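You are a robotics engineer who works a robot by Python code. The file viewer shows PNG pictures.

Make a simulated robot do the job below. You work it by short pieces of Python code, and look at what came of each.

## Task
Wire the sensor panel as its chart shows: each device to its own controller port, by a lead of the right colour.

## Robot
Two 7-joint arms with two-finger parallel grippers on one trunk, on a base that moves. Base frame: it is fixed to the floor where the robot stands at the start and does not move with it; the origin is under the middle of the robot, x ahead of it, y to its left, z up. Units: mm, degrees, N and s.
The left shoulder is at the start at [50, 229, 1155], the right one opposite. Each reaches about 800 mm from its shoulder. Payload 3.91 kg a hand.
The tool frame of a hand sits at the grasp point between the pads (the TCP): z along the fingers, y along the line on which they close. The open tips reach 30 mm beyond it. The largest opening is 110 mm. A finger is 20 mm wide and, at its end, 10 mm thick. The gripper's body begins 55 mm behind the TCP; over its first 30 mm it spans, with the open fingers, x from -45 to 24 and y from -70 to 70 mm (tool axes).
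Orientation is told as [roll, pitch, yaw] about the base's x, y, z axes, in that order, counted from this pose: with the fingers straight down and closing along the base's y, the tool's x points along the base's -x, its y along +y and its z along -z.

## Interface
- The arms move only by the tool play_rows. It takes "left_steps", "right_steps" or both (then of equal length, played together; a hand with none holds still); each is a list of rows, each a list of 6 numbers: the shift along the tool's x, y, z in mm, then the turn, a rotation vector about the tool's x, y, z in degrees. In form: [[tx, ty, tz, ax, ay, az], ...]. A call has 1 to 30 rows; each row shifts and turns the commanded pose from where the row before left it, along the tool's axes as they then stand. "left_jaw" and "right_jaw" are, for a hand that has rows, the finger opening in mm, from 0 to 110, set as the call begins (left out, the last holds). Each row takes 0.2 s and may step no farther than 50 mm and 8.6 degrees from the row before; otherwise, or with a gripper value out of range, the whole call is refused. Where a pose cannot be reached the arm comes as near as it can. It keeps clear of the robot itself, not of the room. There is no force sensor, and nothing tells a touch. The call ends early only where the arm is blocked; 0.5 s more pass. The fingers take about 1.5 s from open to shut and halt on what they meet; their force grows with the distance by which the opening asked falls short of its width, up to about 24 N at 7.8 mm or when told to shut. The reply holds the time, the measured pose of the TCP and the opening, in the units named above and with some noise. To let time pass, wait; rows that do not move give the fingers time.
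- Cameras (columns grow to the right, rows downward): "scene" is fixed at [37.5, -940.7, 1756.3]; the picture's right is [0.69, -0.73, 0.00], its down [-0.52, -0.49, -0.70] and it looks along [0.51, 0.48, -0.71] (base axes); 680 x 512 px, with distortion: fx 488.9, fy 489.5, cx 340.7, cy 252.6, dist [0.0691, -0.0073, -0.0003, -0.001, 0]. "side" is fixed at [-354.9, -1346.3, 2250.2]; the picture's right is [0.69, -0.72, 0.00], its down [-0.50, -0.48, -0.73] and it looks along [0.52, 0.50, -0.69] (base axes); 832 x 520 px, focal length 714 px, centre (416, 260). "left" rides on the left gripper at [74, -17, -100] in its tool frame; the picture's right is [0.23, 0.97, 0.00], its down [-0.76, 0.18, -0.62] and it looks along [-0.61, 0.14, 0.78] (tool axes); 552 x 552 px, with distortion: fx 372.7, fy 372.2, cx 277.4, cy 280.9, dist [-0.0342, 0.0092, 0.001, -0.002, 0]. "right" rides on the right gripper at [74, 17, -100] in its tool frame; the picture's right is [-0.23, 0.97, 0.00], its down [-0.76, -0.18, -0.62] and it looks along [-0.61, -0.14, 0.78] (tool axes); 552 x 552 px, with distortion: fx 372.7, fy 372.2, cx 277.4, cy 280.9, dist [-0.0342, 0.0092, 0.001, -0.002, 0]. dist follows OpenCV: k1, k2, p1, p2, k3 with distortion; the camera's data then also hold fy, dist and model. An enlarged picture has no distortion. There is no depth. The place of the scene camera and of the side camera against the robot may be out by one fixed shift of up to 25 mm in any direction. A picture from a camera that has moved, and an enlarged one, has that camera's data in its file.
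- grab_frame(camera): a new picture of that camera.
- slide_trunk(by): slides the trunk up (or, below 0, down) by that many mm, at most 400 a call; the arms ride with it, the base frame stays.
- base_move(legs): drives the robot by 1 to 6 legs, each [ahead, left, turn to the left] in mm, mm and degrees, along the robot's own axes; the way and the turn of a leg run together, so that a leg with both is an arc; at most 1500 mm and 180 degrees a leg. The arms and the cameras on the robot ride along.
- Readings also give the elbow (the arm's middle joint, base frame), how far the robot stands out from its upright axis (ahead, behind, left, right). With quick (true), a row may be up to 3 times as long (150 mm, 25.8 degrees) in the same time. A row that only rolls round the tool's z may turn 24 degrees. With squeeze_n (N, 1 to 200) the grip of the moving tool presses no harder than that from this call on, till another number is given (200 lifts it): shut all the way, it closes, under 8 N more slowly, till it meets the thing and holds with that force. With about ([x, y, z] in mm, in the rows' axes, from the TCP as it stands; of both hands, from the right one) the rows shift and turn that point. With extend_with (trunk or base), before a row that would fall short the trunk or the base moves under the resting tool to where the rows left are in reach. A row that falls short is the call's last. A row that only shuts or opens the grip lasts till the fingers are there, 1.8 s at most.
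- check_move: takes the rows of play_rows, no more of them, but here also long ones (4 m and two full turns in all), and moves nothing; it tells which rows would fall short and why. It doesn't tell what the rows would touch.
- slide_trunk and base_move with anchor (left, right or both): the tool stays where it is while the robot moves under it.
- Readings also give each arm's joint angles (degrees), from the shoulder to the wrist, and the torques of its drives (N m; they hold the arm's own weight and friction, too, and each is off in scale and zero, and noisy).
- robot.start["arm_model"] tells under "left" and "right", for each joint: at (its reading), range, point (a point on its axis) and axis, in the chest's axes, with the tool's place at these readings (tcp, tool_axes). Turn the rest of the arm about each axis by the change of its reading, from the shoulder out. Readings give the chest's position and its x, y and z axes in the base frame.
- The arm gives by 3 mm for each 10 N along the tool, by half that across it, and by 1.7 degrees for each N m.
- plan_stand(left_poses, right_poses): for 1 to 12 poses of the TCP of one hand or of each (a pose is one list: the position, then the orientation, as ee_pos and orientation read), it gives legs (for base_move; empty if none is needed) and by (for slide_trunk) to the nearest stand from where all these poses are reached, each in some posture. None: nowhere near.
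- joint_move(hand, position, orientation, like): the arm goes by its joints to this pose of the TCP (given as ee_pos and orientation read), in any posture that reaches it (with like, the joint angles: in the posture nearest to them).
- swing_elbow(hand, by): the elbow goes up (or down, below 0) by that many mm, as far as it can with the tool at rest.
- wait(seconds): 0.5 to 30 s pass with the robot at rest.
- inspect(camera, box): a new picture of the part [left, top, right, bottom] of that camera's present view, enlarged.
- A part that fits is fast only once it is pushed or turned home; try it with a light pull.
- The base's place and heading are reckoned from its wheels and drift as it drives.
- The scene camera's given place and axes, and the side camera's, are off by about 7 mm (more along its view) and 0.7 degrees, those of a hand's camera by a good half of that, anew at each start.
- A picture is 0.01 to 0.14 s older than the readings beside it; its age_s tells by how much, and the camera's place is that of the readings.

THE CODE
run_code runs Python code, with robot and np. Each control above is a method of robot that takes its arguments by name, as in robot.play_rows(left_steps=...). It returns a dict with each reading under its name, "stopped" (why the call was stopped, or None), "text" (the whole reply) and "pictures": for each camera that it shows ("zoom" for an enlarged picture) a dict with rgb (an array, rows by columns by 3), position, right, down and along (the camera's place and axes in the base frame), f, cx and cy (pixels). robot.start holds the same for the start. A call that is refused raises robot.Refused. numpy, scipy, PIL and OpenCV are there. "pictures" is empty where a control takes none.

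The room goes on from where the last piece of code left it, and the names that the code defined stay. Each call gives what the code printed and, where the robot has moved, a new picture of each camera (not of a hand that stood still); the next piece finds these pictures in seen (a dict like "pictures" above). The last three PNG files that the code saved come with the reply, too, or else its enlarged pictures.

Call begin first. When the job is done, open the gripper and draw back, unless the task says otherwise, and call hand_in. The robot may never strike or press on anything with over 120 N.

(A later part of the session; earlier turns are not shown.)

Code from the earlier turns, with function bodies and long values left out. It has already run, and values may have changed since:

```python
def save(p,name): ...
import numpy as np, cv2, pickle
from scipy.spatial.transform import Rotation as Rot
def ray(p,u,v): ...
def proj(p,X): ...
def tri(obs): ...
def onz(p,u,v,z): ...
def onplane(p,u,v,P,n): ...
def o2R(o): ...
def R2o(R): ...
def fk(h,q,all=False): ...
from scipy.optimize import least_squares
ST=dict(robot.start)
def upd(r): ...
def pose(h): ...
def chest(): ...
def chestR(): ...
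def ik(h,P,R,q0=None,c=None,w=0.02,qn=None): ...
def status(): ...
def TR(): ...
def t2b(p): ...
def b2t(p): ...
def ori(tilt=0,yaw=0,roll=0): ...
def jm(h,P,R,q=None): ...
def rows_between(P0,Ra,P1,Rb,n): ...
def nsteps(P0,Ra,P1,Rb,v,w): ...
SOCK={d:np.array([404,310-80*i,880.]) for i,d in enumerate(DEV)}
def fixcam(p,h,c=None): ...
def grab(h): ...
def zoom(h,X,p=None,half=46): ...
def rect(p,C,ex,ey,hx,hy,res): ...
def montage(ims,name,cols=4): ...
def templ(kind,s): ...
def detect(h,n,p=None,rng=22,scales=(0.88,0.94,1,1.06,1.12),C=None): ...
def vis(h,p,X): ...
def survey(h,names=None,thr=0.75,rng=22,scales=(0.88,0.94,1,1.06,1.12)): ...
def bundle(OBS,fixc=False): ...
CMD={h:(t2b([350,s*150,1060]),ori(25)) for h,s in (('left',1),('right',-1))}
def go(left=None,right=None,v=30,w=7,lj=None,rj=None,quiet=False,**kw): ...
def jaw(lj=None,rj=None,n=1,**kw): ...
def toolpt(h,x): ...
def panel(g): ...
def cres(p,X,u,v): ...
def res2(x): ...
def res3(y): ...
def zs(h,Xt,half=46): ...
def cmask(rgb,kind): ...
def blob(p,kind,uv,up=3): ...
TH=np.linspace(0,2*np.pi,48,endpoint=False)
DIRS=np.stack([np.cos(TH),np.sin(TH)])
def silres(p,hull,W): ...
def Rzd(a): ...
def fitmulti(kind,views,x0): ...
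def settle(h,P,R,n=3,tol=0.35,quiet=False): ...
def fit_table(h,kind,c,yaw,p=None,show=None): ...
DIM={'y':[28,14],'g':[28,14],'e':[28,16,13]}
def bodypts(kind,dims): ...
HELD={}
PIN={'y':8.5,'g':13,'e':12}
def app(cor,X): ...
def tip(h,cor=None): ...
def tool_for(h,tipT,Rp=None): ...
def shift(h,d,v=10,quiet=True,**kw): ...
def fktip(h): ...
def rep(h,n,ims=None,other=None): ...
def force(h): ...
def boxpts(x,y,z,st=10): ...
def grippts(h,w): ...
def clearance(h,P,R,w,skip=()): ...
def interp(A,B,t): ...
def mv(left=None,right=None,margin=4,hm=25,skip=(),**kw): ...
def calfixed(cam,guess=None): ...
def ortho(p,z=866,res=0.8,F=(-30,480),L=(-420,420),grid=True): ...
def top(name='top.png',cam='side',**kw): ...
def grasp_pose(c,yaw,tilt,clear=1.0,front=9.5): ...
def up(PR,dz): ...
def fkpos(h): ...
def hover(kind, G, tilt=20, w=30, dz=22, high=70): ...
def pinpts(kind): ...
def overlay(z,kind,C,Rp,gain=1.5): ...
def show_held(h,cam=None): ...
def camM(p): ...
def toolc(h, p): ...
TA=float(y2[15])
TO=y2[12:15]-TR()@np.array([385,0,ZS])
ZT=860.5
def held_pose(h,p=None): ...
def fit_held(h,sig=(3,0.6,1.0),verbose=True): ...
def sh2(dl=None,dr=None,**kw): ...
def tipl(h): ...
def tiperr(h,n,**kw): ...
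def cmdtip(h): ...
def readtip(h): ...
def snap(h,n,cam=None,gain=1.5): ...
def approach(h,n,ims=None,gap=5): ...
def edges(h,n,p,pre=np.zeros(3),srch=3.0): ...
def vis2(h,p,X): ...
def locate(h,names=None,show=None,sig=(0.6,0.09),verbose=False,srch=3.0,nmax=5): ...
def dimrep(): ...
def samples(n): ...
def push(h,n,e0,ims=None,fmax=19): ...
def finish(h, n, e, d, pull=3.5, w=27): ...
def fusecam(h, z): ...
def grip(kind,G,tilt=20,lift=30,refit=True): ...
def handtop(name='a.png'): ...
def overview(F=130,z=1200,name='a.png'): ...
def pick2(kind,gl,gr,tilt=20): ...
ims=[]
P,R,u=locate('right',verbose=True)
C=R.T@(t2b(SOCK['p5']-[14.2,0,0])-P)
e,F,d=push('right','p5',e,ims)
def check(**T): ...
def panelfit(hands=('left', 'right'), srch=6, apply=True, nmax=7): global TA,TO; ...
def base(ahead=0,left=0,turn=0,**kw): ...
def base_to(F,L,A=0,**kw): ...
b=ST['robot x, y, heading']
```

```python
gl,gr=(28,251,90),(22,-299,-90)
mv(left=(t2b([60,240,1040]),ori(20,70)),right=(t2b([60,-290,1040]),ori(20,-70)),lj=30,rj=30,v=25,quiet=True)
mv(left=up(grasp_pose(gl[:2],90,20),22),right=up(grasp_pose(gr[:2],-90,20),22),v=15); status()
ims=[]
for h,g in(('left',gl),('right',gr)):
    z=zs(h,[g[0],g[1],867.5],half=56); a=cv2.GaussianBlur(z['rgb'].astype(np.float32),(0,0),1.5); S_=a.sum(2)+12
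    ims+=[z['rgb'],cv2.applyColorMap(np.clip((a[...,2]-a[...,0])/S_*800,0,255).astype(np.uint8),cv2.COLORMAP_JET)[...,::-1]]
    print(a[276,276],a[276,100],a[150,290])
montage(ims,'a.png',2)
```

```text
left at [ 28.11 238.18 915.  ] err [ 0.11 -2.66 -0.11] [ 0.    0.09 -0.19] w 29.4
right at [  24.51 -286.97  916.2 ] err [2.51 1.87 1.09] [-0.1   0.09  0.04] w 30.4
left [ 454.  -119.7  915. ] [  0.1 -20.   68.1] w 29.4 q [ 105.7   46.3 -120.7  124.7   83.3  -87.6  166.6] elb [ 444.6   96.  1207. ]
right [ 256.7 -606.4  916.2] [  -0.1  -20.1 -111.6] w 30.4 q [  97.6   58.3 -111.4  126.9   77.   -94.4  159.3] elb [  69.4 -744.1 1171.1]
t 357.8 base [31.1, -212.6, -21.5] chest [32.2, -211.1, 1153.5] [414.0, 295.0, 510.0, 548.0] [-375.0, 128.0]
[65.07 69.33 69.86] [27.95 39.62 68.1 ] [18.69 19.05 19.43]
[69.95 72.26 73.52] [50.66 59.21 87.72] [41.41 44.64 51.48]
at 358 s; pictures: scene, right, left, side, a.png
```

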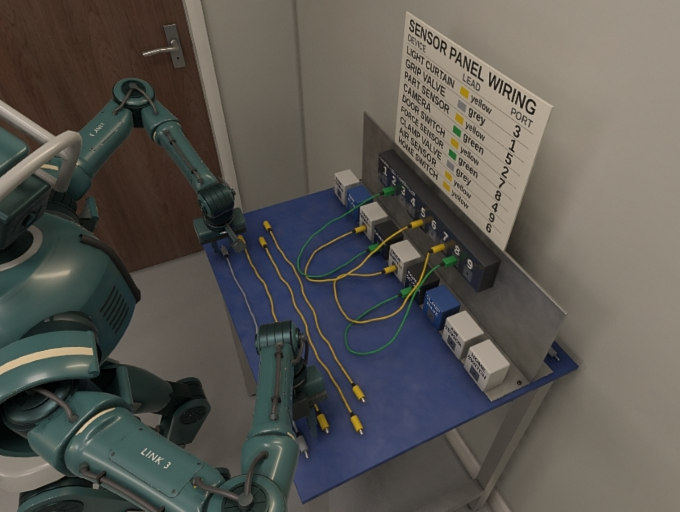

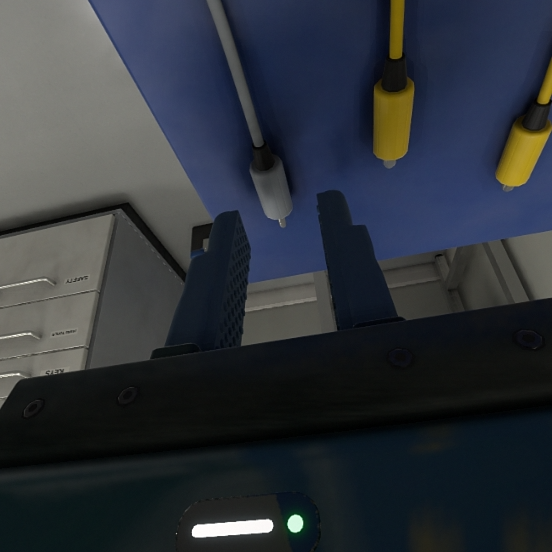

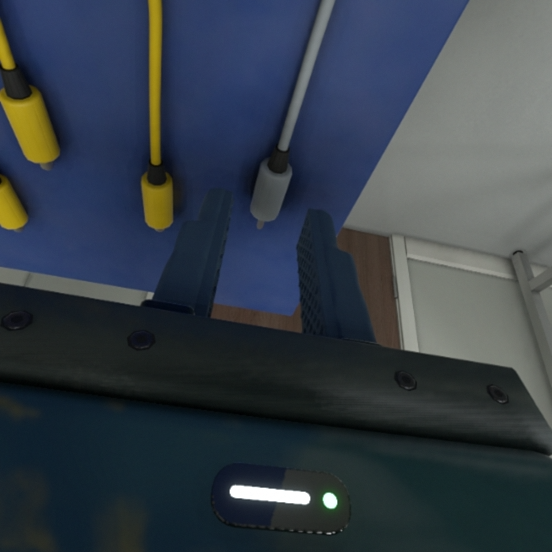

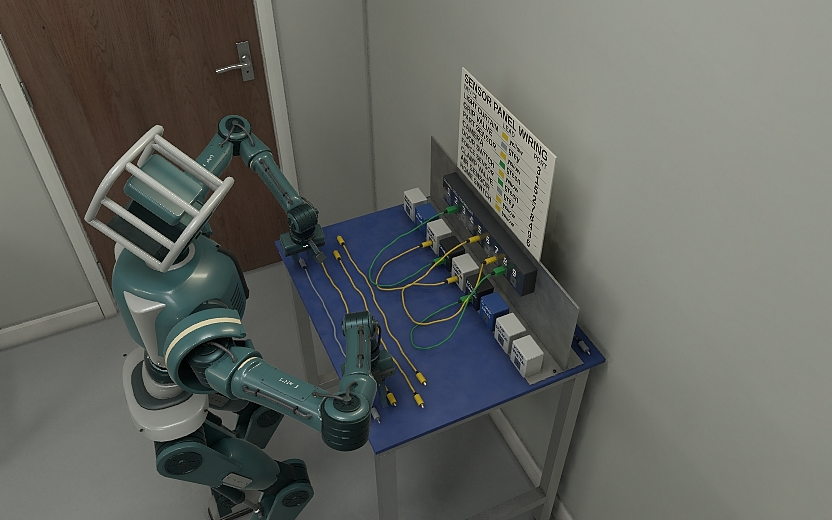

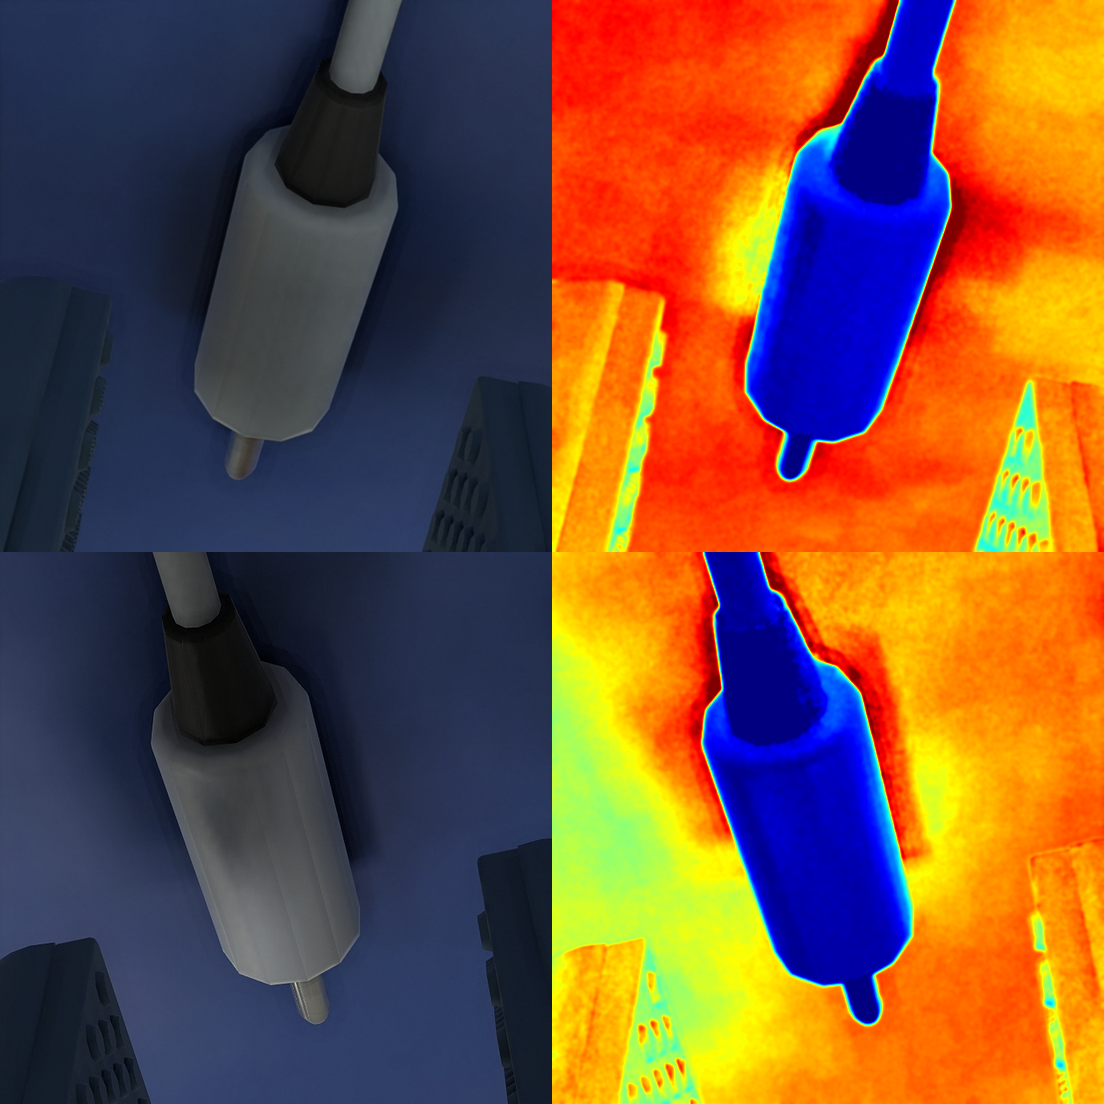

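```python
_blob=blob
def blob(p,kind,uv,up=1):
    if kind!='g': return _blob(p,kind,uv,up)
    a=cv2.GaussianBlur(p['rgb'].astype(np.float32),(0,0),1.0); S_=a.sum(2)+12; u,v=int(uv[0]),int(uv[1])
    med=np.median(S_[v-15:v+15,u-15:u+15]); m=(((a[...,2]-a[...,0])/S_<0.125)&(S_>0.5*med)).astype(np.uint8)
    m=cv2.morphologyEx(m,cv2.MORPH_OPEN,cv2.getStructuringElement(cv2.MORPH_ELLIPSE,(9,9)))
    core=cv2.morphologyEx(m,cv2.MORPH_OPEN,cv2.getStructuringElement(cv2.MORPH_ELLIPSE,(71,71)))
    n,lab=cv2.connectedComponents(core); ys,xs=np.nonzero(core); k=np.argmin((xs-u)**2+(ys-v)**2); core=(lab==lab[ys[k],xs[k]]).astype(np.uint8)
    # drop the pin, keep the rear rim
    m2=cv2.morphologyEx(m,cv2.MORPH_OPEN,cv2.getStructuringElement(cv2.MORPH_ELLIPSE,(41,41)))&cv2.dilate(core,np.ones((21,21),np.uint8))
    rear=m&cv2.dilate(core,np.ones((111,111),np.uint8)); rear[v-20:]=0; n,lab=cv2.connectedComponents(rear|m2); mm=lab==lab[ys[k],xs[k]]
    return cv2.convexHull(np.stack(np.nonzero(mm)[::-1],1).astype(np.float32))[:,0,:]
PIN['g']=14
def pinpts(kind):
    L=PIN[kind]
    if kind=='e': return np.array([[x,y,z] for x in(14,14+L) for y in(-6,6) for z in(-4,4)])
    r=2.7 if kind=='y' else 1.6
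    return np.array([[x,rr*np.cos(t),rr*np.sin(t)] for x,rr in((14,r),(14+L-1.0,r),(14+L,r*0.55)) for t in TH])
G={};ims=[]
for h,g in(('left',gl),('right',gr)):
    G[h],im=fit_table(h,'g',g[:2],g[2]); c=G[h]; ims.append(overlay(zs(h,[c[0],c[1],867.5],half=56),'g',t2b([c[0],c[1],ZT+7]),TR()@Rzd(c[2])))
montage(ims,'a.png',2)
for h,g in(('left',gl),('right',gr)): assert abs(G[h][2]-g[2])<5 and np.hypot(*(G[h][:2]-np.array(g[:2])))<6
grip('g',G,lift=20)
```

```text
left plug [ 26.69 252.46  89.16] rms 0.32
right plug [  20.82 -298.82  -90.73] rms 0.36
left at [ 28.05 243.22 890.9 ] err [ 0.44 -0.56 -2.07] [0.   0.28 0.32] w 29.4
right at [  21.02 -287.93  893.4 ] err [1.56 0.61 0.6 ] [0.   0.19 0.33] w 30.4
left plug [ 27.88 254.19  88.65] rms 0.43
left plug in tool [-1.5   0.31 27.78] dz -1.4580267557269053
right plug [  21.95 -299.9   -90.24] rms 0.79
right plug in tool [-1.78  0.3  28.55] dz -0.19448668011946213
widths 12.7 12.7
left held [ 0.41  0.02 26.42] delta [-2.27  0.02  0.63 -1.29 -0.19] cost 8.0
right held [-0.71  0.1  27.41] delta [-1.4   0.1   0.7  -1.42  0.24] cost 9.5
at 362 s; pictures: scene, right, left, side, a.png, b.png
```

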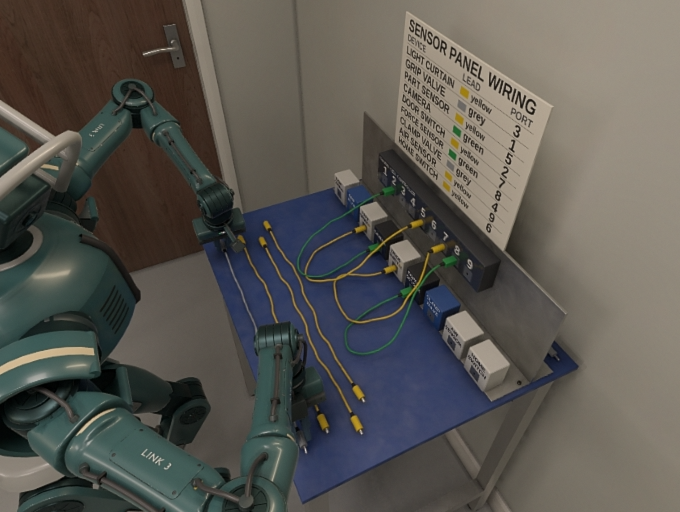

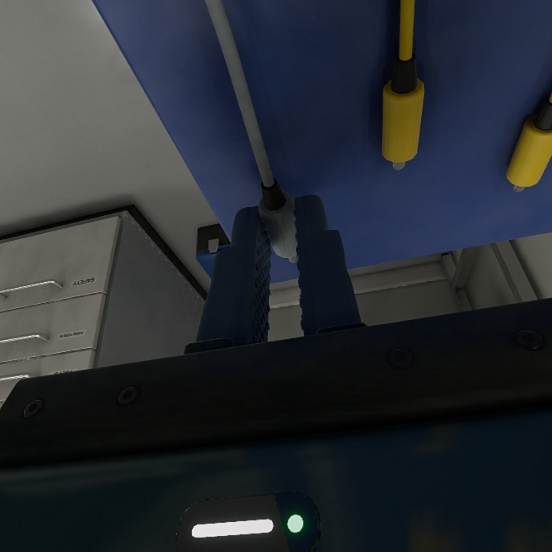

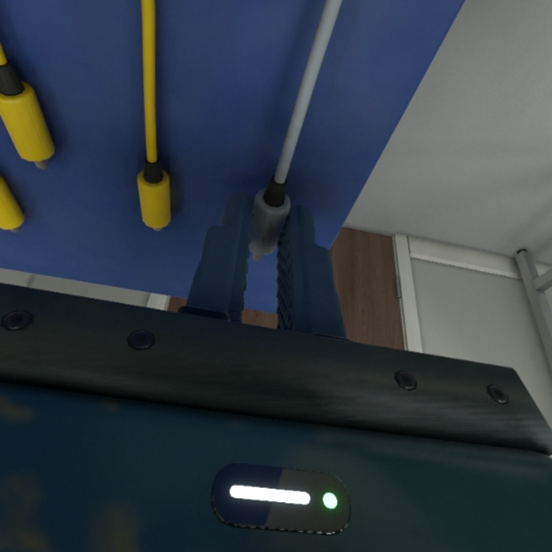

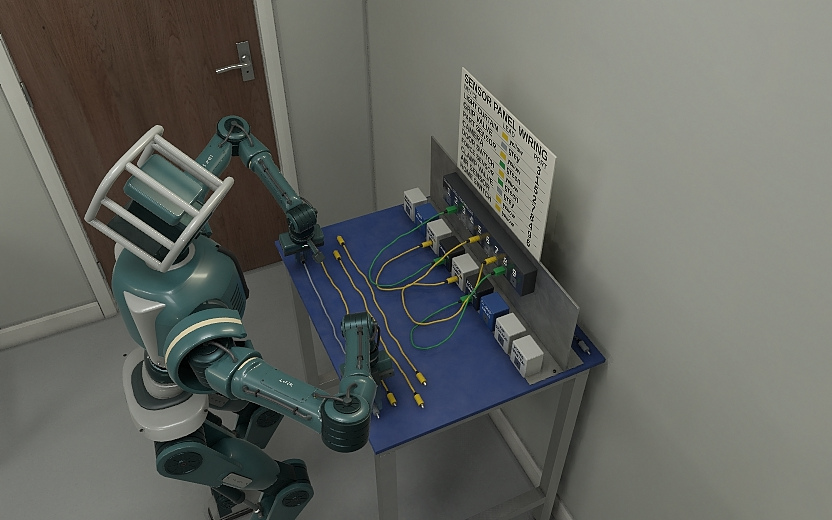

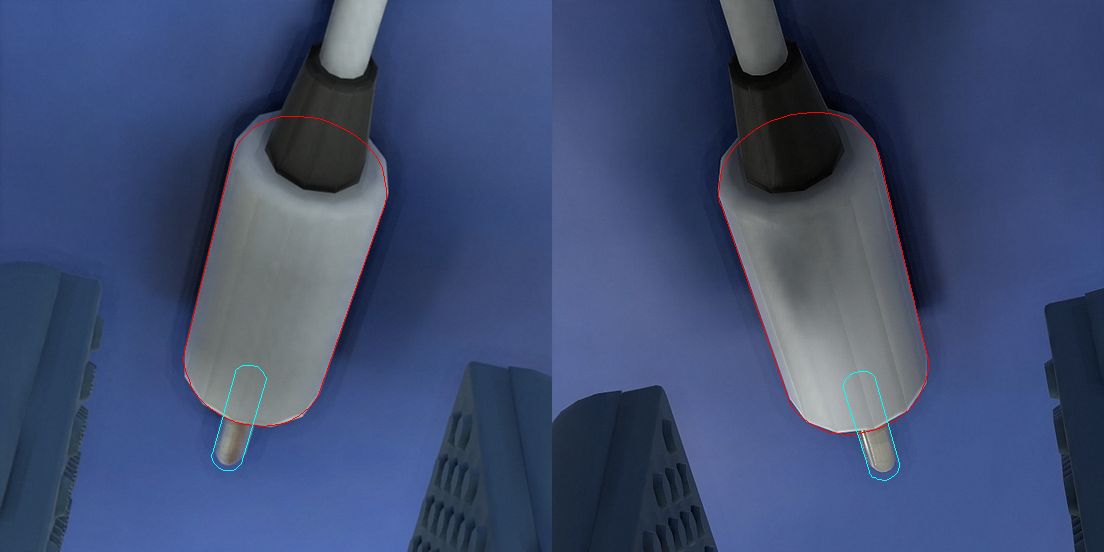

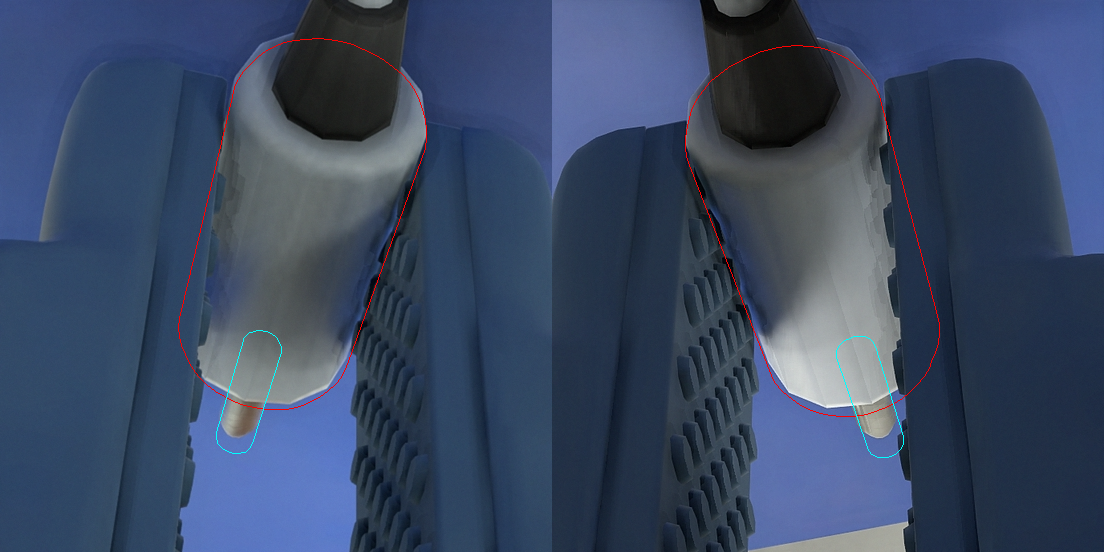

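```python
PIN['g']=13
def pinpts(kind):
    L=PIN[kind]
    if kind=='e': return np.array([[x,y,z] for x in(14,14+L) for y in(-6,6) for z in(-4,4)])
    r=2.7 if kind=='y' else 1.4
    return np.array([[x,rr*np.cos(t),rr*np.sin(t)] for x,rr in((14,r),(14+L-1.0,r),(14+L,r*0.5)) for t in TH])
def fit_front(h,verbose=True):
    H=HELD[h]; kind=H['kind']; p=grab(h); C,Rp=held_pose(h,p); zr=zoom(h,C+Rp[:,0]*4,p,half=50); z=fixcam(zr,h); P,R=toolc(h,zr)
    hull=blob(z,kind,proj(z,C),up=1); B=bodypts(kind,DIM[kind]); c0,Rh=H['c'].copy(),H['R']
    a=proj(z,C+Rp[:,0]*10)-proj(z,C); a/=np.linalg.norm(a); sel=(a@DIRS)>np.cos(np.radians(28))
    s=least_squares(lambda x:silres(z,hull,(B@Rh.T+c0+Rh[:,0]*x[0])@R.T+P)[sel],[0.],loss='soft_l1',f_scale=0.2)
    H['c']=c0+Rh[:,0]*s.x[0]
    if verbose: print(h,'held',H['c'],'along',s.x,'rms',np.sqrt(np.mean(s.fun**2)).round(2))
    return overlay(z,kind,P+R@H['c'],R@Rh)
def Rheld(t): t=np.radians(t); x=np.array([-np.cos(t),0,np.sin(t)]); y=np.array([0,1.,0]); return np.stack([x,y,np.cross(x,y)],1)
HELD['left']=dict(kind='g',c=np.array([-1.5,0,27.78]),R=Rheld(20.2)); HELD['right']=dict(kind='g',c=np.array([-1.78,0,28.55]),R=Rheld(20.1))
montage([fit_front('left'),fit_front('right')],'a.png',2)
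```

```text
left held [-0.85  0.   27.54] along [-0.69] rms 0.19
right held [-2.03  0.   28.64] along [0.27] rms 0.22
at 362 s; pictures: a.png
```

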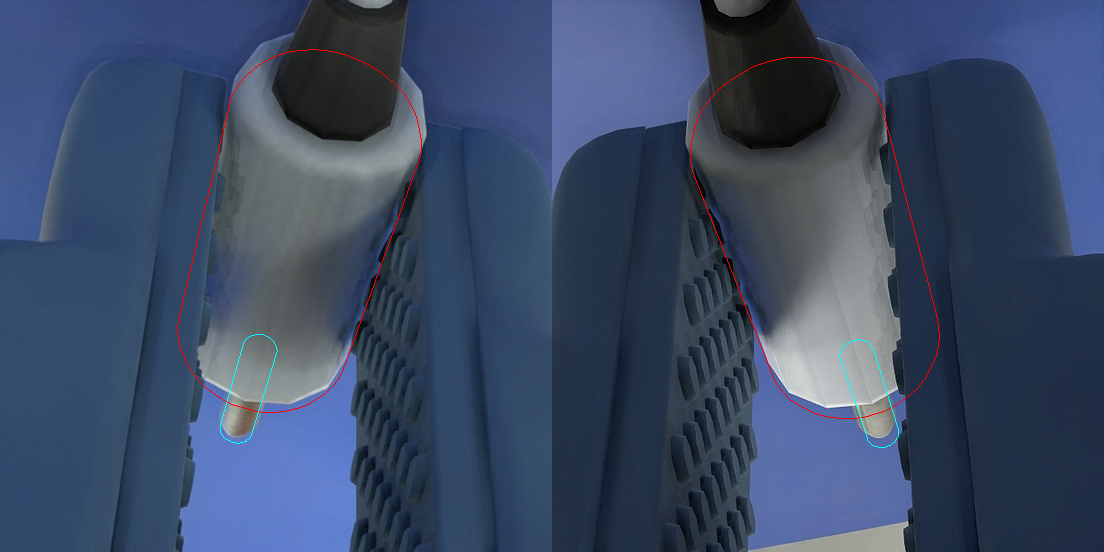

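```python
def show_held(h):
    p=grab(h); C,Rp=held_pose(h,p); zr=zoom(h,C+Rp[:,0]*4,p,half=50); C,Rp=held_pose(h,zr); return overlay(fixcam(zr,h),HELD[h]['kind'],C,Rp)
def nudge(h,a=0,y=0,z=0): HELD[h]['c']=HELD[h]['c']+HELD[h]['R']@np.array([a,y,z])
nudge('left',-1.2); nudge('right',-1.5); PIN['g']=13.3
montage([show_held('left'),show_held('right')],'a.png',2)
mv(left=(t2b([40,225,1020]),ori(20,70)),right=(t2b([40,-275,1020]),ori(20,-70)),v=20,quiet=True)
mv(left=(t2b([110,130,1130]),ori(20,10)),right=(t2b([110,-240,1130]),ori(20,-10)),v=20,quiet=True)
base_to(-220,0); panelfit(); panelfit(srch=2); status()
```

```text
base in table frame [-221.36    0.55] -0.13
panelfit [ 0.44 -0.47 -0.11] inliers 218 of 288 per-cam [ 0.47 -0.34  0.81 -0.14 -0.07  0.01 -0.47  0.34  0.75  0.   -0.03  0.05]
panelfit [ 0.15 -0.03 -0.01] inliers 204 of 256 per-cam [ 0.54 -0.32 -0.34 -0.13 -0.04  0.01 -0.54  0.32  0.78  0.01 -0.02  0.06]
left [ 593.1 -287.5 1129.8] [ -0.1 -20.1 -11.5] w 12.7 q [121.6  37.4 -97.2 111.7  97.7 -89.8  82.9] elb [ 538.7   27.  1288.9]
right [ 459.2 -630.  1130.3] [  0.3 -20.1 -31.7] w 12.7 q [117.3  55.8 -92.2 115.3  94.  -94.6  68.9] elb [ 165.6 -770.2 1238.7]
t 368.2 base [134.4, -248.4, -21.8] chest [137.0, -248.7, 1153.5] [464.0, 295.0, 463.0, 536.0] [-374.0, 129.0]
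at 368 s; pictures: scene, right, left, side, a.png
```

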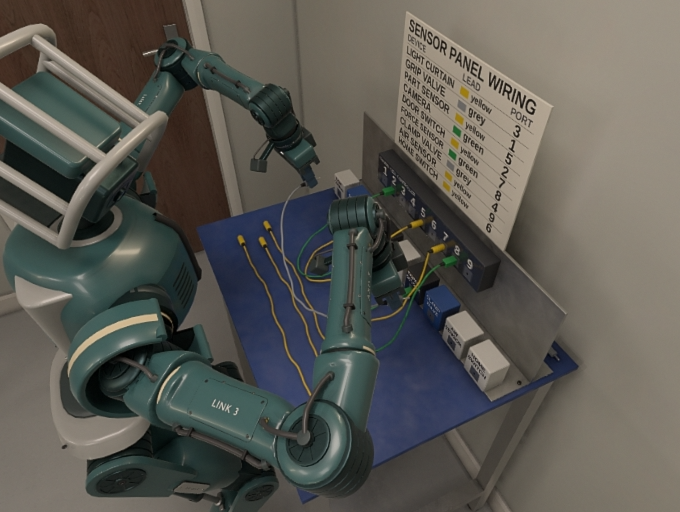

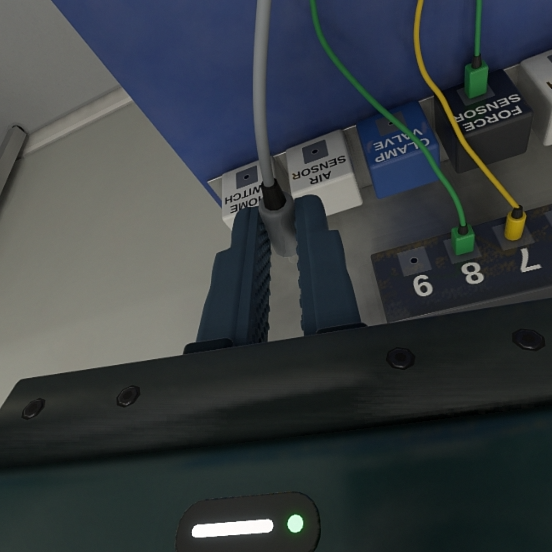

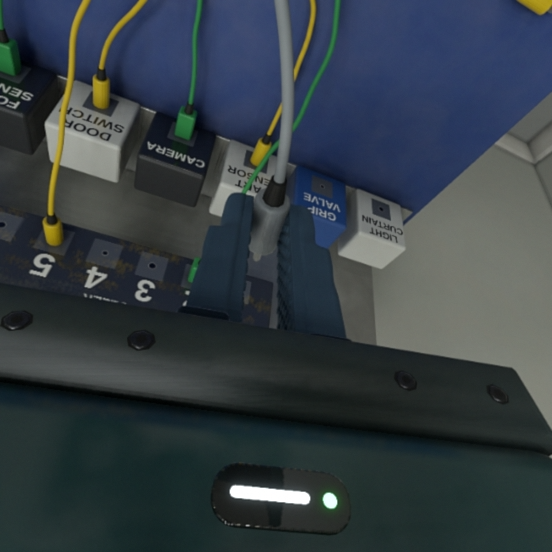

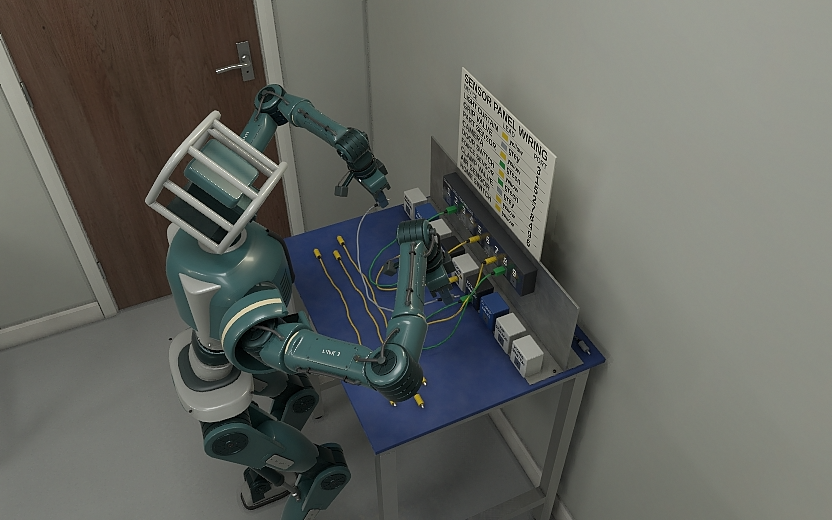

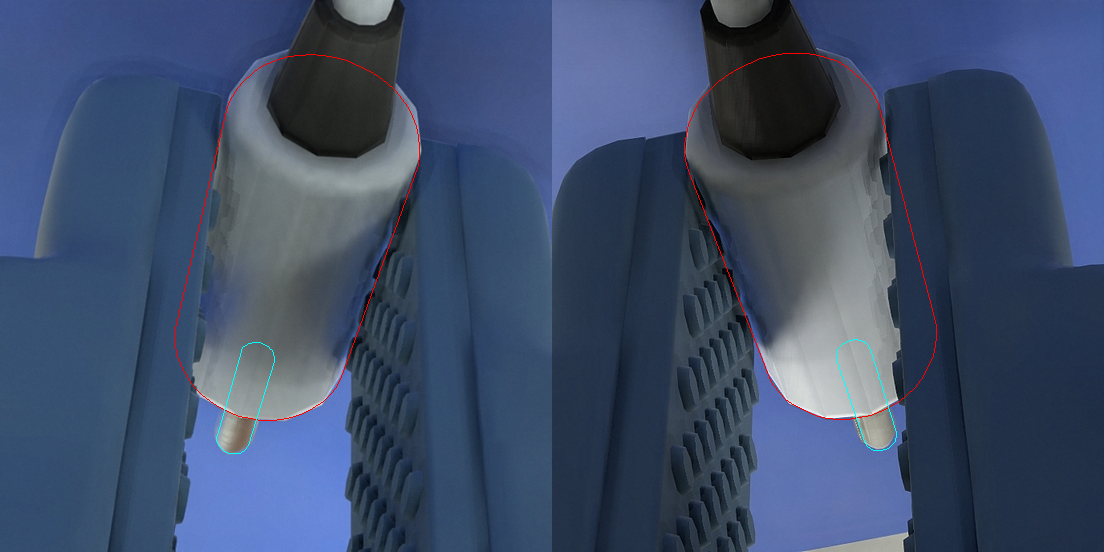

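```python
mv(left=(t2b([200,70,1070]),ori(20,10)),right=(t2b([270,-265,1000]),ori(20,0)),v=20,quiet=True)
mv(right=tool_for('right',SOCK['clamp']+[-50,-95,5]),v=15,quiet=True)
mv(right=tool_for('right',SOCK['clamp']+[-45,0,3]),left=(t2b([200,110,1070]),ori(20,10)),v=10,quiet=True)
ims=[cv2.resize(show_held('right'),(368,368))]
e=approach('right','clamp',ims,gap=4); montage(ims,'a.png'); status()
```

```text
right locate {'clamp': 10, 'force': 16, 'air': 28, 'home': 21} [ 1.   -0.01 -0.1 ] [ 0.03 -0.03  0.06] rms 0.07 of 85
 far [-23.03  -0.5    0.39] ang [-0.08  0.05 -0.1 ]
 near [-4.74 -0.35 -0.12] {'clamp': 7, 'force': 16, 'air': 25, 'home': 14} cmd [-2.97  0.35 -0.27]
left [ 566.7 -301.  1071.7] [  0.  -20.1 -11.6] w 12.7 q [ 116.3   34.6 -100.3  118.8   91.1  -85.1   93.1] elb [ 548.3    8.4 1271.5]
right [ 597.7 -604.2  913. ] [ -0.1 -19.8 -21.6] w 12.7 q [ 88.2  35.8 -99.2  91.1  70.7 -69.3  60.4] elb [ 284.6 -730.7 1147. ]
t 376.8 base [134.4, -248.4, -21.8] chest [137.2, -247.1, 1156.9] [583.0, 295.0, 451.0, 461.0] [-377.0, 126.0]
at 377 s; pictures: scene, right, left, side, a.png
```

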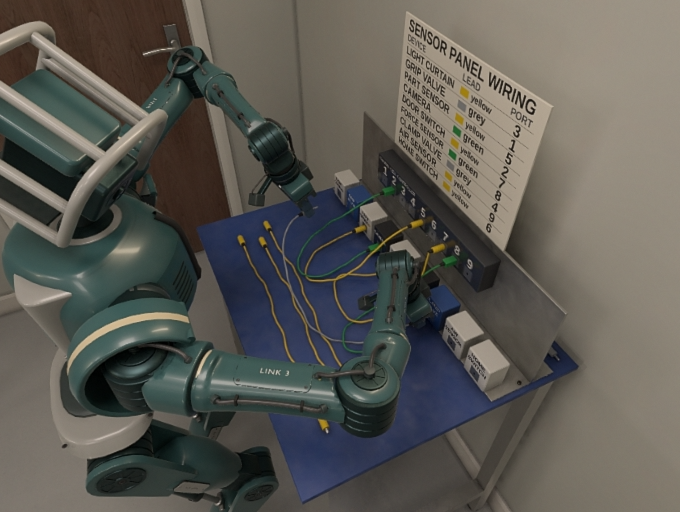

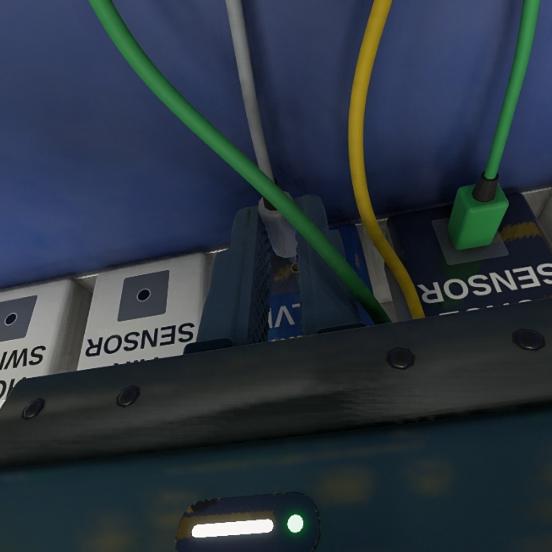

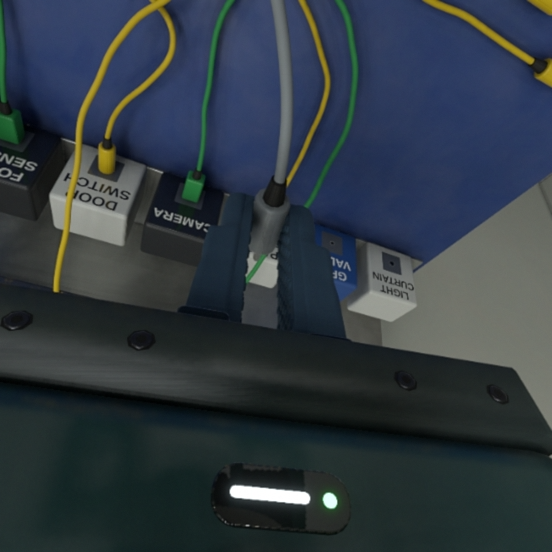

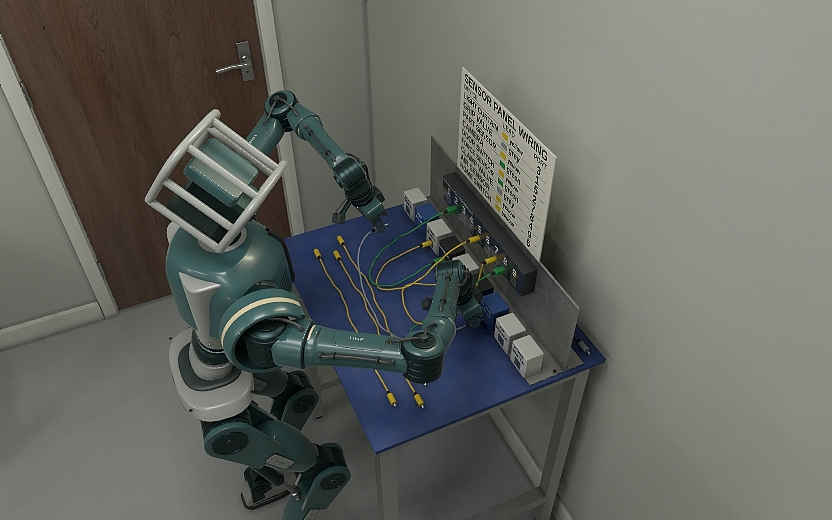

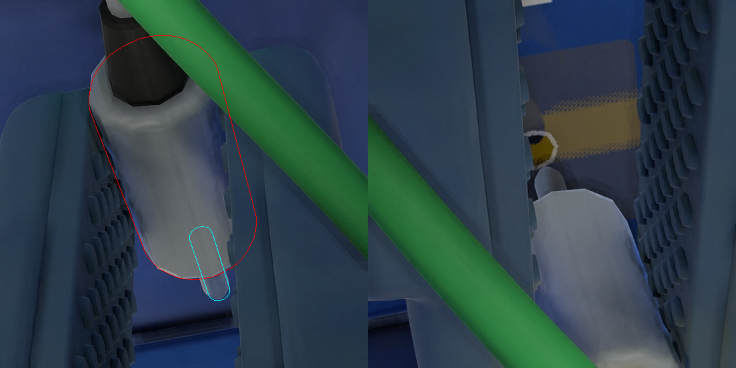

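```python
ims=[]; e,F,d=push('right','clamp',e,ims); montage(ims,'a.png')
assert e[0]>12 and finish('right','clamp',e,d,pull=2.0,w=24)
sh2(dr=[-25,-80,25],v=12,quiet=True)
mv(right=(t2b([260,-290,1110]),ori(20,0)),v=20,quiet=True)
mv(left=(t2b([290,50,1100]),ori(20,0)),v=20,quiet=True)
mv(left=tool_for('left',SOCK['p4']-[55,0,-8]),v=20,quiet=True)
ims.append(cv2.resize(show_held('left'),(368,368)))
e=approach('left','p4',ims,gap=4); montage(ims,'a.png'); status()
```

```text
push -1.7 vis [-1.94 -0.48 -0.12] 63 read [-3.65  0.51 -0.14] F [ 0.38  0.34 -0.69]
 push 1.3 vis [ 0.9   0.21 -0.4 ] 50 read [ 0.39 -0.03 -0.6 ] F [ 1.37  0.37 -0.43]
 push 4.3 vis [3.39 0.29 0.52] 49 read [2.75 1.27 1.06] F [ 2.19 -0.33 -1.44]
 push 7.3 vis [6.18 0.24 0.53] 41 read [5.84 0.24 0.46] F [ 3.25 -0.4  -2.62]
 push 10.3 vis [7.69 0.21 0.59] 44 read [6.46 0.63 0.03] F [ 5.93 -1.14 -0.94]
 push 13.3 vis [9.03 0.27 0.52] 46 read [9.87 1.07 0.37] F [ 9.18 -0.21 -2.91]
 push 16.3 vis [12.07  0.25  0.57] 46 read [11.94  0.77  0.23] F [ 8.38 -0.51 -2.54]
 push 18.3 vis [13.54  0.19  0.56] 45 read [12.67 -0.04  0.57] F [ 8.58 -0.39 -1.25]
 push 20.3 vis [13.56  0.23  0.51] 41 read [12.67 -0.    0.54] F [13.32 -1.11 -1.65]
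 push 22.3 vis [13.55  0.2   0.49] 41 read [12.71 -0.1   0.57] F [15.35 -0.24 -2.86]
 push 24.3 vis [13.67  0.22  0.22] 44 read [12.75 -0.12  0.32] F [19.18 -0.18 -1.36]
 pull: depth [13.55  0.15  0.48] F [-3.44 -0.21 -0.03]
 press: depth [13.62  0.17  0.33] F [ 8.56 -0.04 -1.01]
widths 12.7 23.4
left locate {'p4': 13, 'p3': 8, 'p5': 6, 'p2': 7, 'p6': 23} [ 0.87 -0.16  0.22] [-0.06 -0.08 -0.06] rms 0.09 of 102
 far [-20.74  -0.29   0.9 ] ang [-0.18  0.03 -0.02]
 near [-3.33  0.01  0.  ] {'p4': 6, 'p3': 14, 'p5': 7, 'p2': 7, 'p6': 23} cmd [-5.26  0.2  -0.63]
left [ 731.4 -438.3 1036.8] [ -0.2 -20.1 -21.4] w 12.7 q [ 102.9    9.6 -100.5   61.4   89.2  -76.3   52.7] elb [ 560.8 -135.7 1215.9]
right [ 471.5 -694.7 1110.2] [  0.  -20.  -21.6] w 23.4 q [109.8  62.2 -88.6 107.9  90.3 -91.2  45.7] elb [ 144.1 -782.3 1205. ]
t 398.8 base [136.4, -249.2, -21.6] chest [138.3, -247.1, 1150.4] [645.0, 295.0, 330.0, 557.0] [-370.0, 133.0]
at 399 s; pictures: scene, right, left, side, a.png
```

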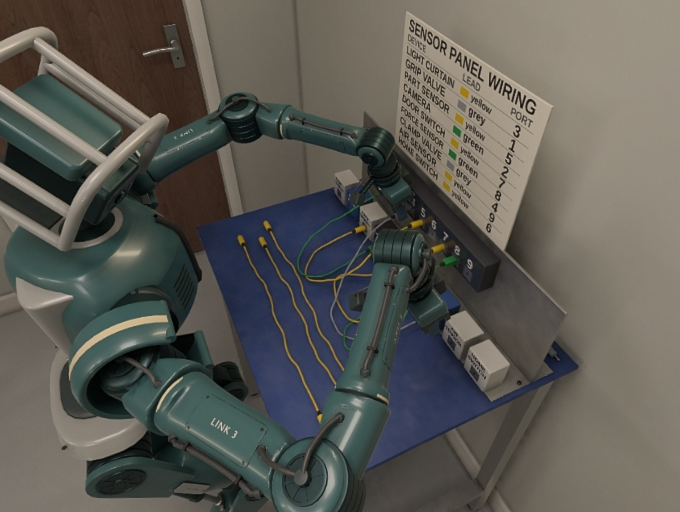

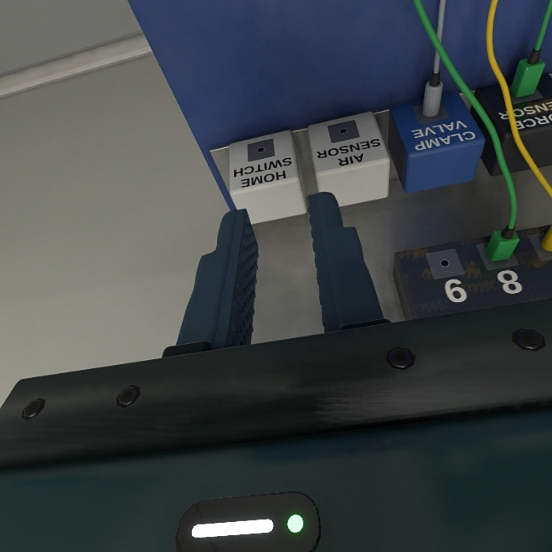

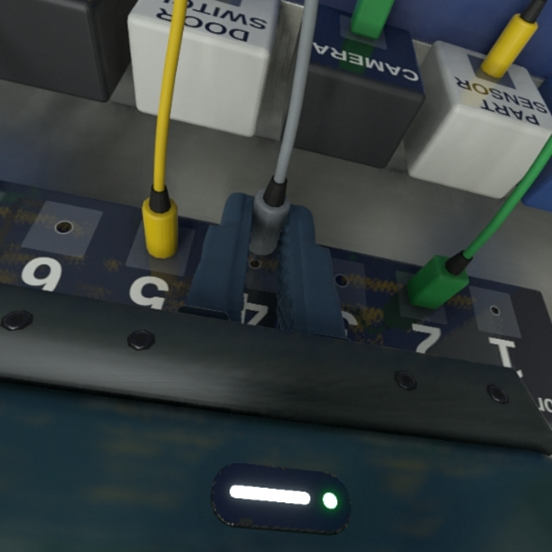

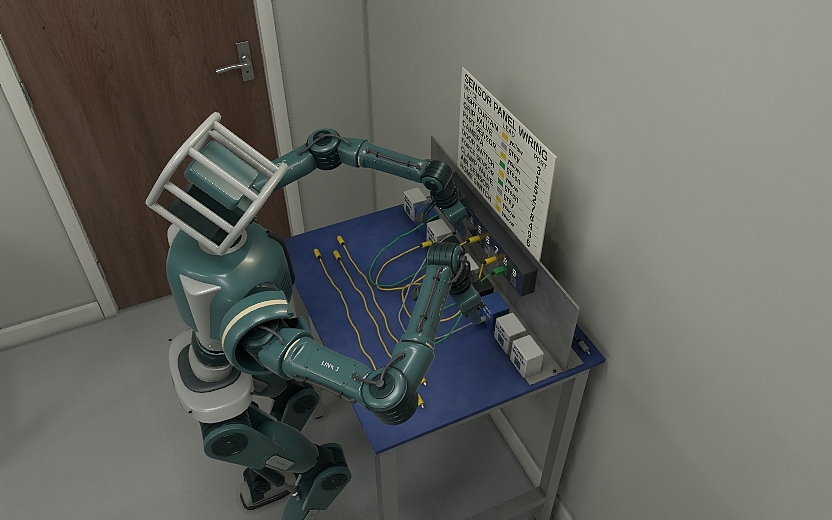

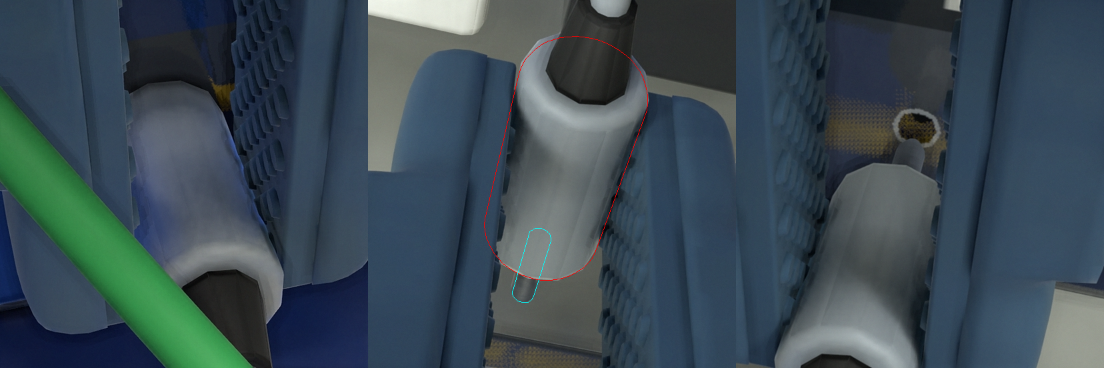

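```python
ims=[]; e,F,d=push('left','p4',e,ims); montage(ims,'b.png')
assert e[0]>12 and finish('left','p4',e,d,pull=2.0,w=24)
mv(left=(t2b([330,70,1160]),ori(15,0)),v=20,quiet=True)
overview(F=110); status()
```

```text
push -0.3 vis [-0.66 -0.15  0.25] 54 read [-1.13  0.23 -0.56] F [-0.21 -0.23 -0.61]
 push 2.7 vis [2.08 0.13 0.25] 58 read [ 1.97  0.52 -0.46] F [ 1.06 -1.47 -0.43]
 push 5.7 vis [3.69 0.09 0.29] 59 read [ 3.85  0.28 -0.06] F [ 3.03 -1.16 -0.6 ]
 push 8.7 vis [7.18 0.19 0.27] 53 read [ 5.54  0.66 -0.08] F [ 3.16 -1.66 -0.89]
 push 11.7 vis [8.57 0.23 0.22] 52 read [ 7.21  0.28 -0.51] F [ 7.15 -1.92 -0.21]
 push 14.7 vis [ 9.62  0.07 -0.4 ] 43 read [ 9.51 -0.48 -0.14] F [10.74 -2.72 -0.35]
 push 16.7 vis [12.71  0.1  -0.34] 46 read [11.22 -0.38 -0.84] F [10.07 -3.5   1.11]
 push 18.7 vis [14.06  0.18  0.19] 58 read [13.11 -0.03 -0.6 ] F [11.8  -2.85  1.62]
 push 20.7 vis [14.03  0.12 -0.39] 46 read [13.02 -0.03 -0.62] F [13.16 -2.95  1.5 ]
 push 22.7 vis [13.95  0.03  0.25] 59 read [13.06 -0.08 -0.65] F [18.72 -3.78  2.03]
 push 24.7 vis [14.04  0.16  0.15] 55 read [13.    0.11 -0.8 ] F [23.33 -6.17  1.77]
 pull: depth [13.89  0.07  0.45] F [-4.69 -1.09  1.25]
 press: depth [14.04  0.1  -0.37] F [ 7.33 -2.42  1.57]
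widths 23.9 23.4
left [ 503.8 -212.4 1200.3] [  0.    0.  -21.6] w 109.8 q [ 126.2   45.3  -84.5  112.4  127.  -107.3   74.3] elb [ 516.4   71.1 1289.4]
right [ 375.4 -529.2 1200.7] [  0.    0.  -21.7] w 109.7 q [ 126.2   46.3  -84.   113.   127.1 -108.    74.4] elb [ 192.8 -742.1 1284.8]
t 416.5 base [136.4, -249.2, -21.6] chest [136.7, -248.4, 1150.2] [373.0, 295.0, 496.0, 501.0] [-370.0, 133.0]
at 416 s; pictures: scene, right, left, side, b.png, a.png
```

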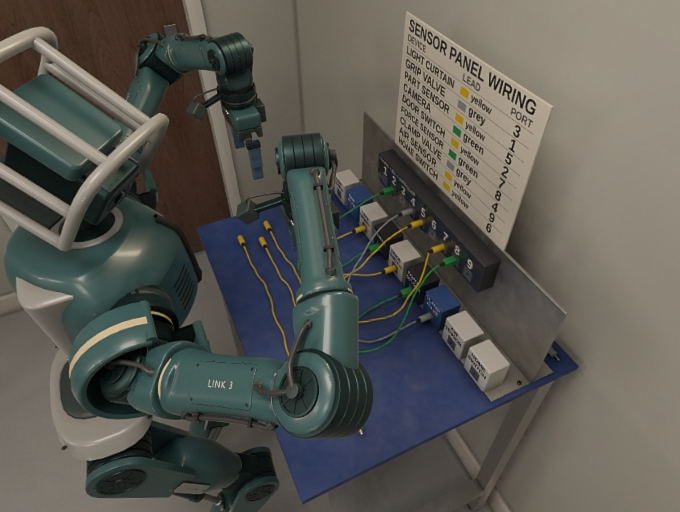

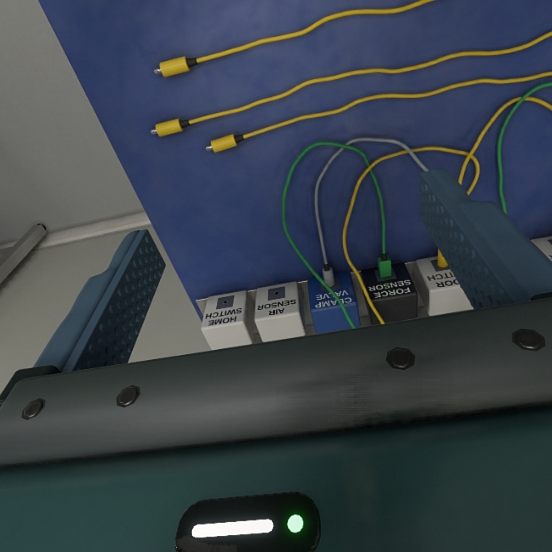

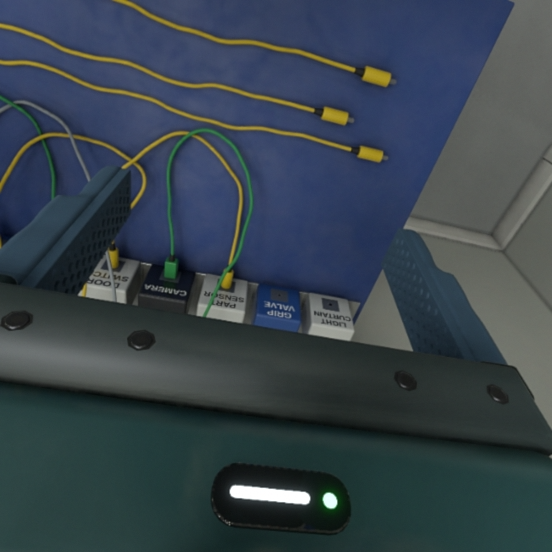

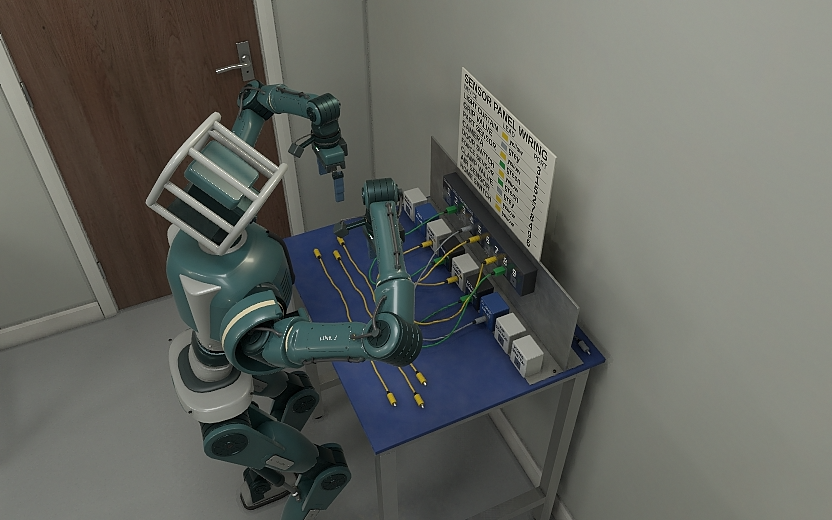

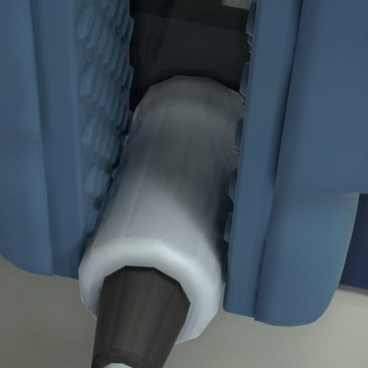

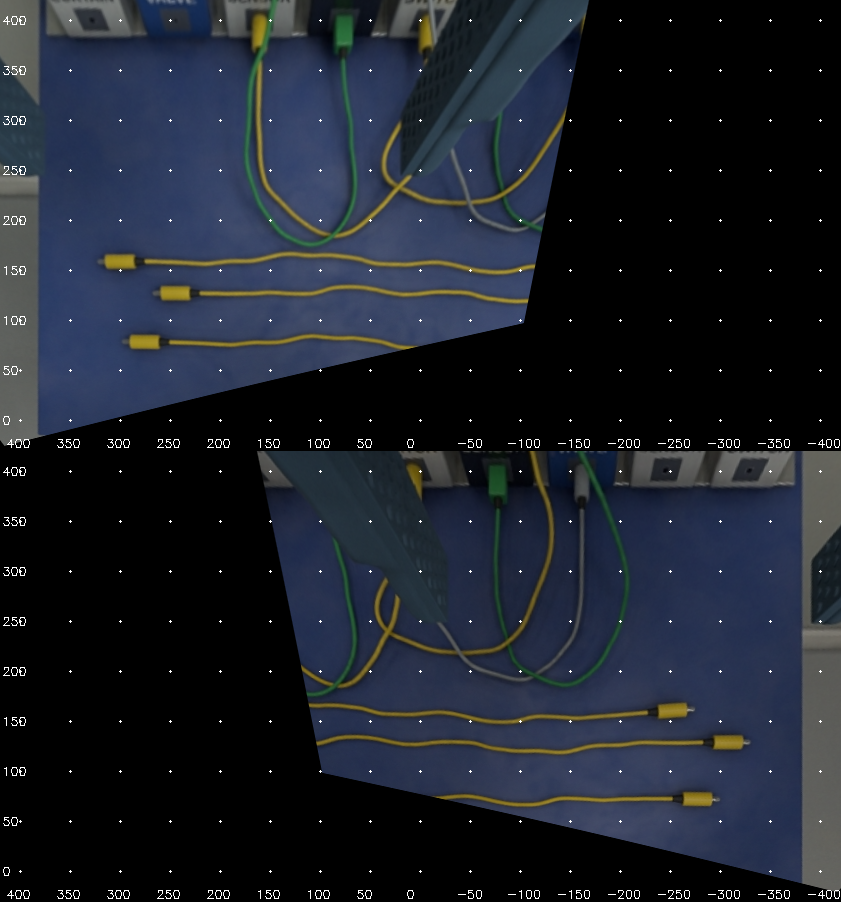

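```python
PIN['g']=13.8
def pick2(kind,gl,gr,tilt=20):
    mv(left=(t2b([gl[0]+15,gl[1]-15,1040]),ori(tilt,65)),right=(t2b([gr[0]+15,gr[1]+5,1040]),ori(tilt,-65)),lj=30,rj=30,v=25,quiet=True)
    mv(left=up(grasp_pose(gl[:2],gl[2],tilt),22),right=up(grasp_pose(gr[:2],gr[2],tilt),22),v=15); G={};ims=[]
    for h,g in(('left',gl),('right',gr)):
        G[h],im=fit_table(h,kind,g[:2],g[2]); ims.append(im)
    montage(ims,'a.png',2); status()
    for h,g in(('left',gl),('right',gr)): assert abs(G[h][2]-g[2])<3 and np.hypot(*(G[h][:2]-np.array(g[:2])))<5
    grip(kind,G,tilt=tilt)
pick2('y',(160,299,90),(161,-252,-90))
```

```text
left at [160.48 289.67 916.9 ] err [0.48 0.83 1.79] [ 0.1  -0.28 -0.25] w 29.8
right at [ 156.9  -242.45  914.6 ] err [-4.1  -0.6  -0.51] [0.2  0.   0.05] w 30.5
left plug [159.98 299.22  90.57] rms 0.22
right plug [ 159.49 -252.31  -86.14] rms 0.24
left [ 594.9 -120.3  916.9] [ -0.3 -20.1  68.3] w 29.8 q [ 103.2   54.9 -116.7  121.6   79.6  -90.8  156.3] elb [ 532.6  103.5 1184.7]
right [ 396.1 -613.9  914.6] [   0.   -19.8 -111.5] w 30.5 q [ 102.6   47.3 -116.   121.3   82.7  -90.3  163.2] elb [ 223.4 -761.1 1190.2]
t 421.2 base [136.4, -249.2, -21.6] chest [136.5, -247.0, 1150.3] [435.0, 295.0, 540.0, 513.0] [-370.0, 133.0]
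Traceback (most recent call last):
  File "code66", line 11, in <module>
    pick2('y',(160,299,90),(161,-252,-90))
    ~~~~~^^^^^^^^^^^^^^^^^^^^^^^^^^^^^^^^^
  File "code66", line 9, in pick2
    for h,g in(('left',gl),('right',gr)): assert abs(G[h][2]-g[2])<3 and np.hypot(*(G[h][:2]-np.array(g[:2])))<5
                                                 ^^^^^^^^^^^^^^^^^^^^^^^^^^^^^^^^^^^^^^^^^^^^^^^^^^^^^^^^^^^^^^^
AssertionError
at 421 s; pictures: scene, right, left, side, a.png
```

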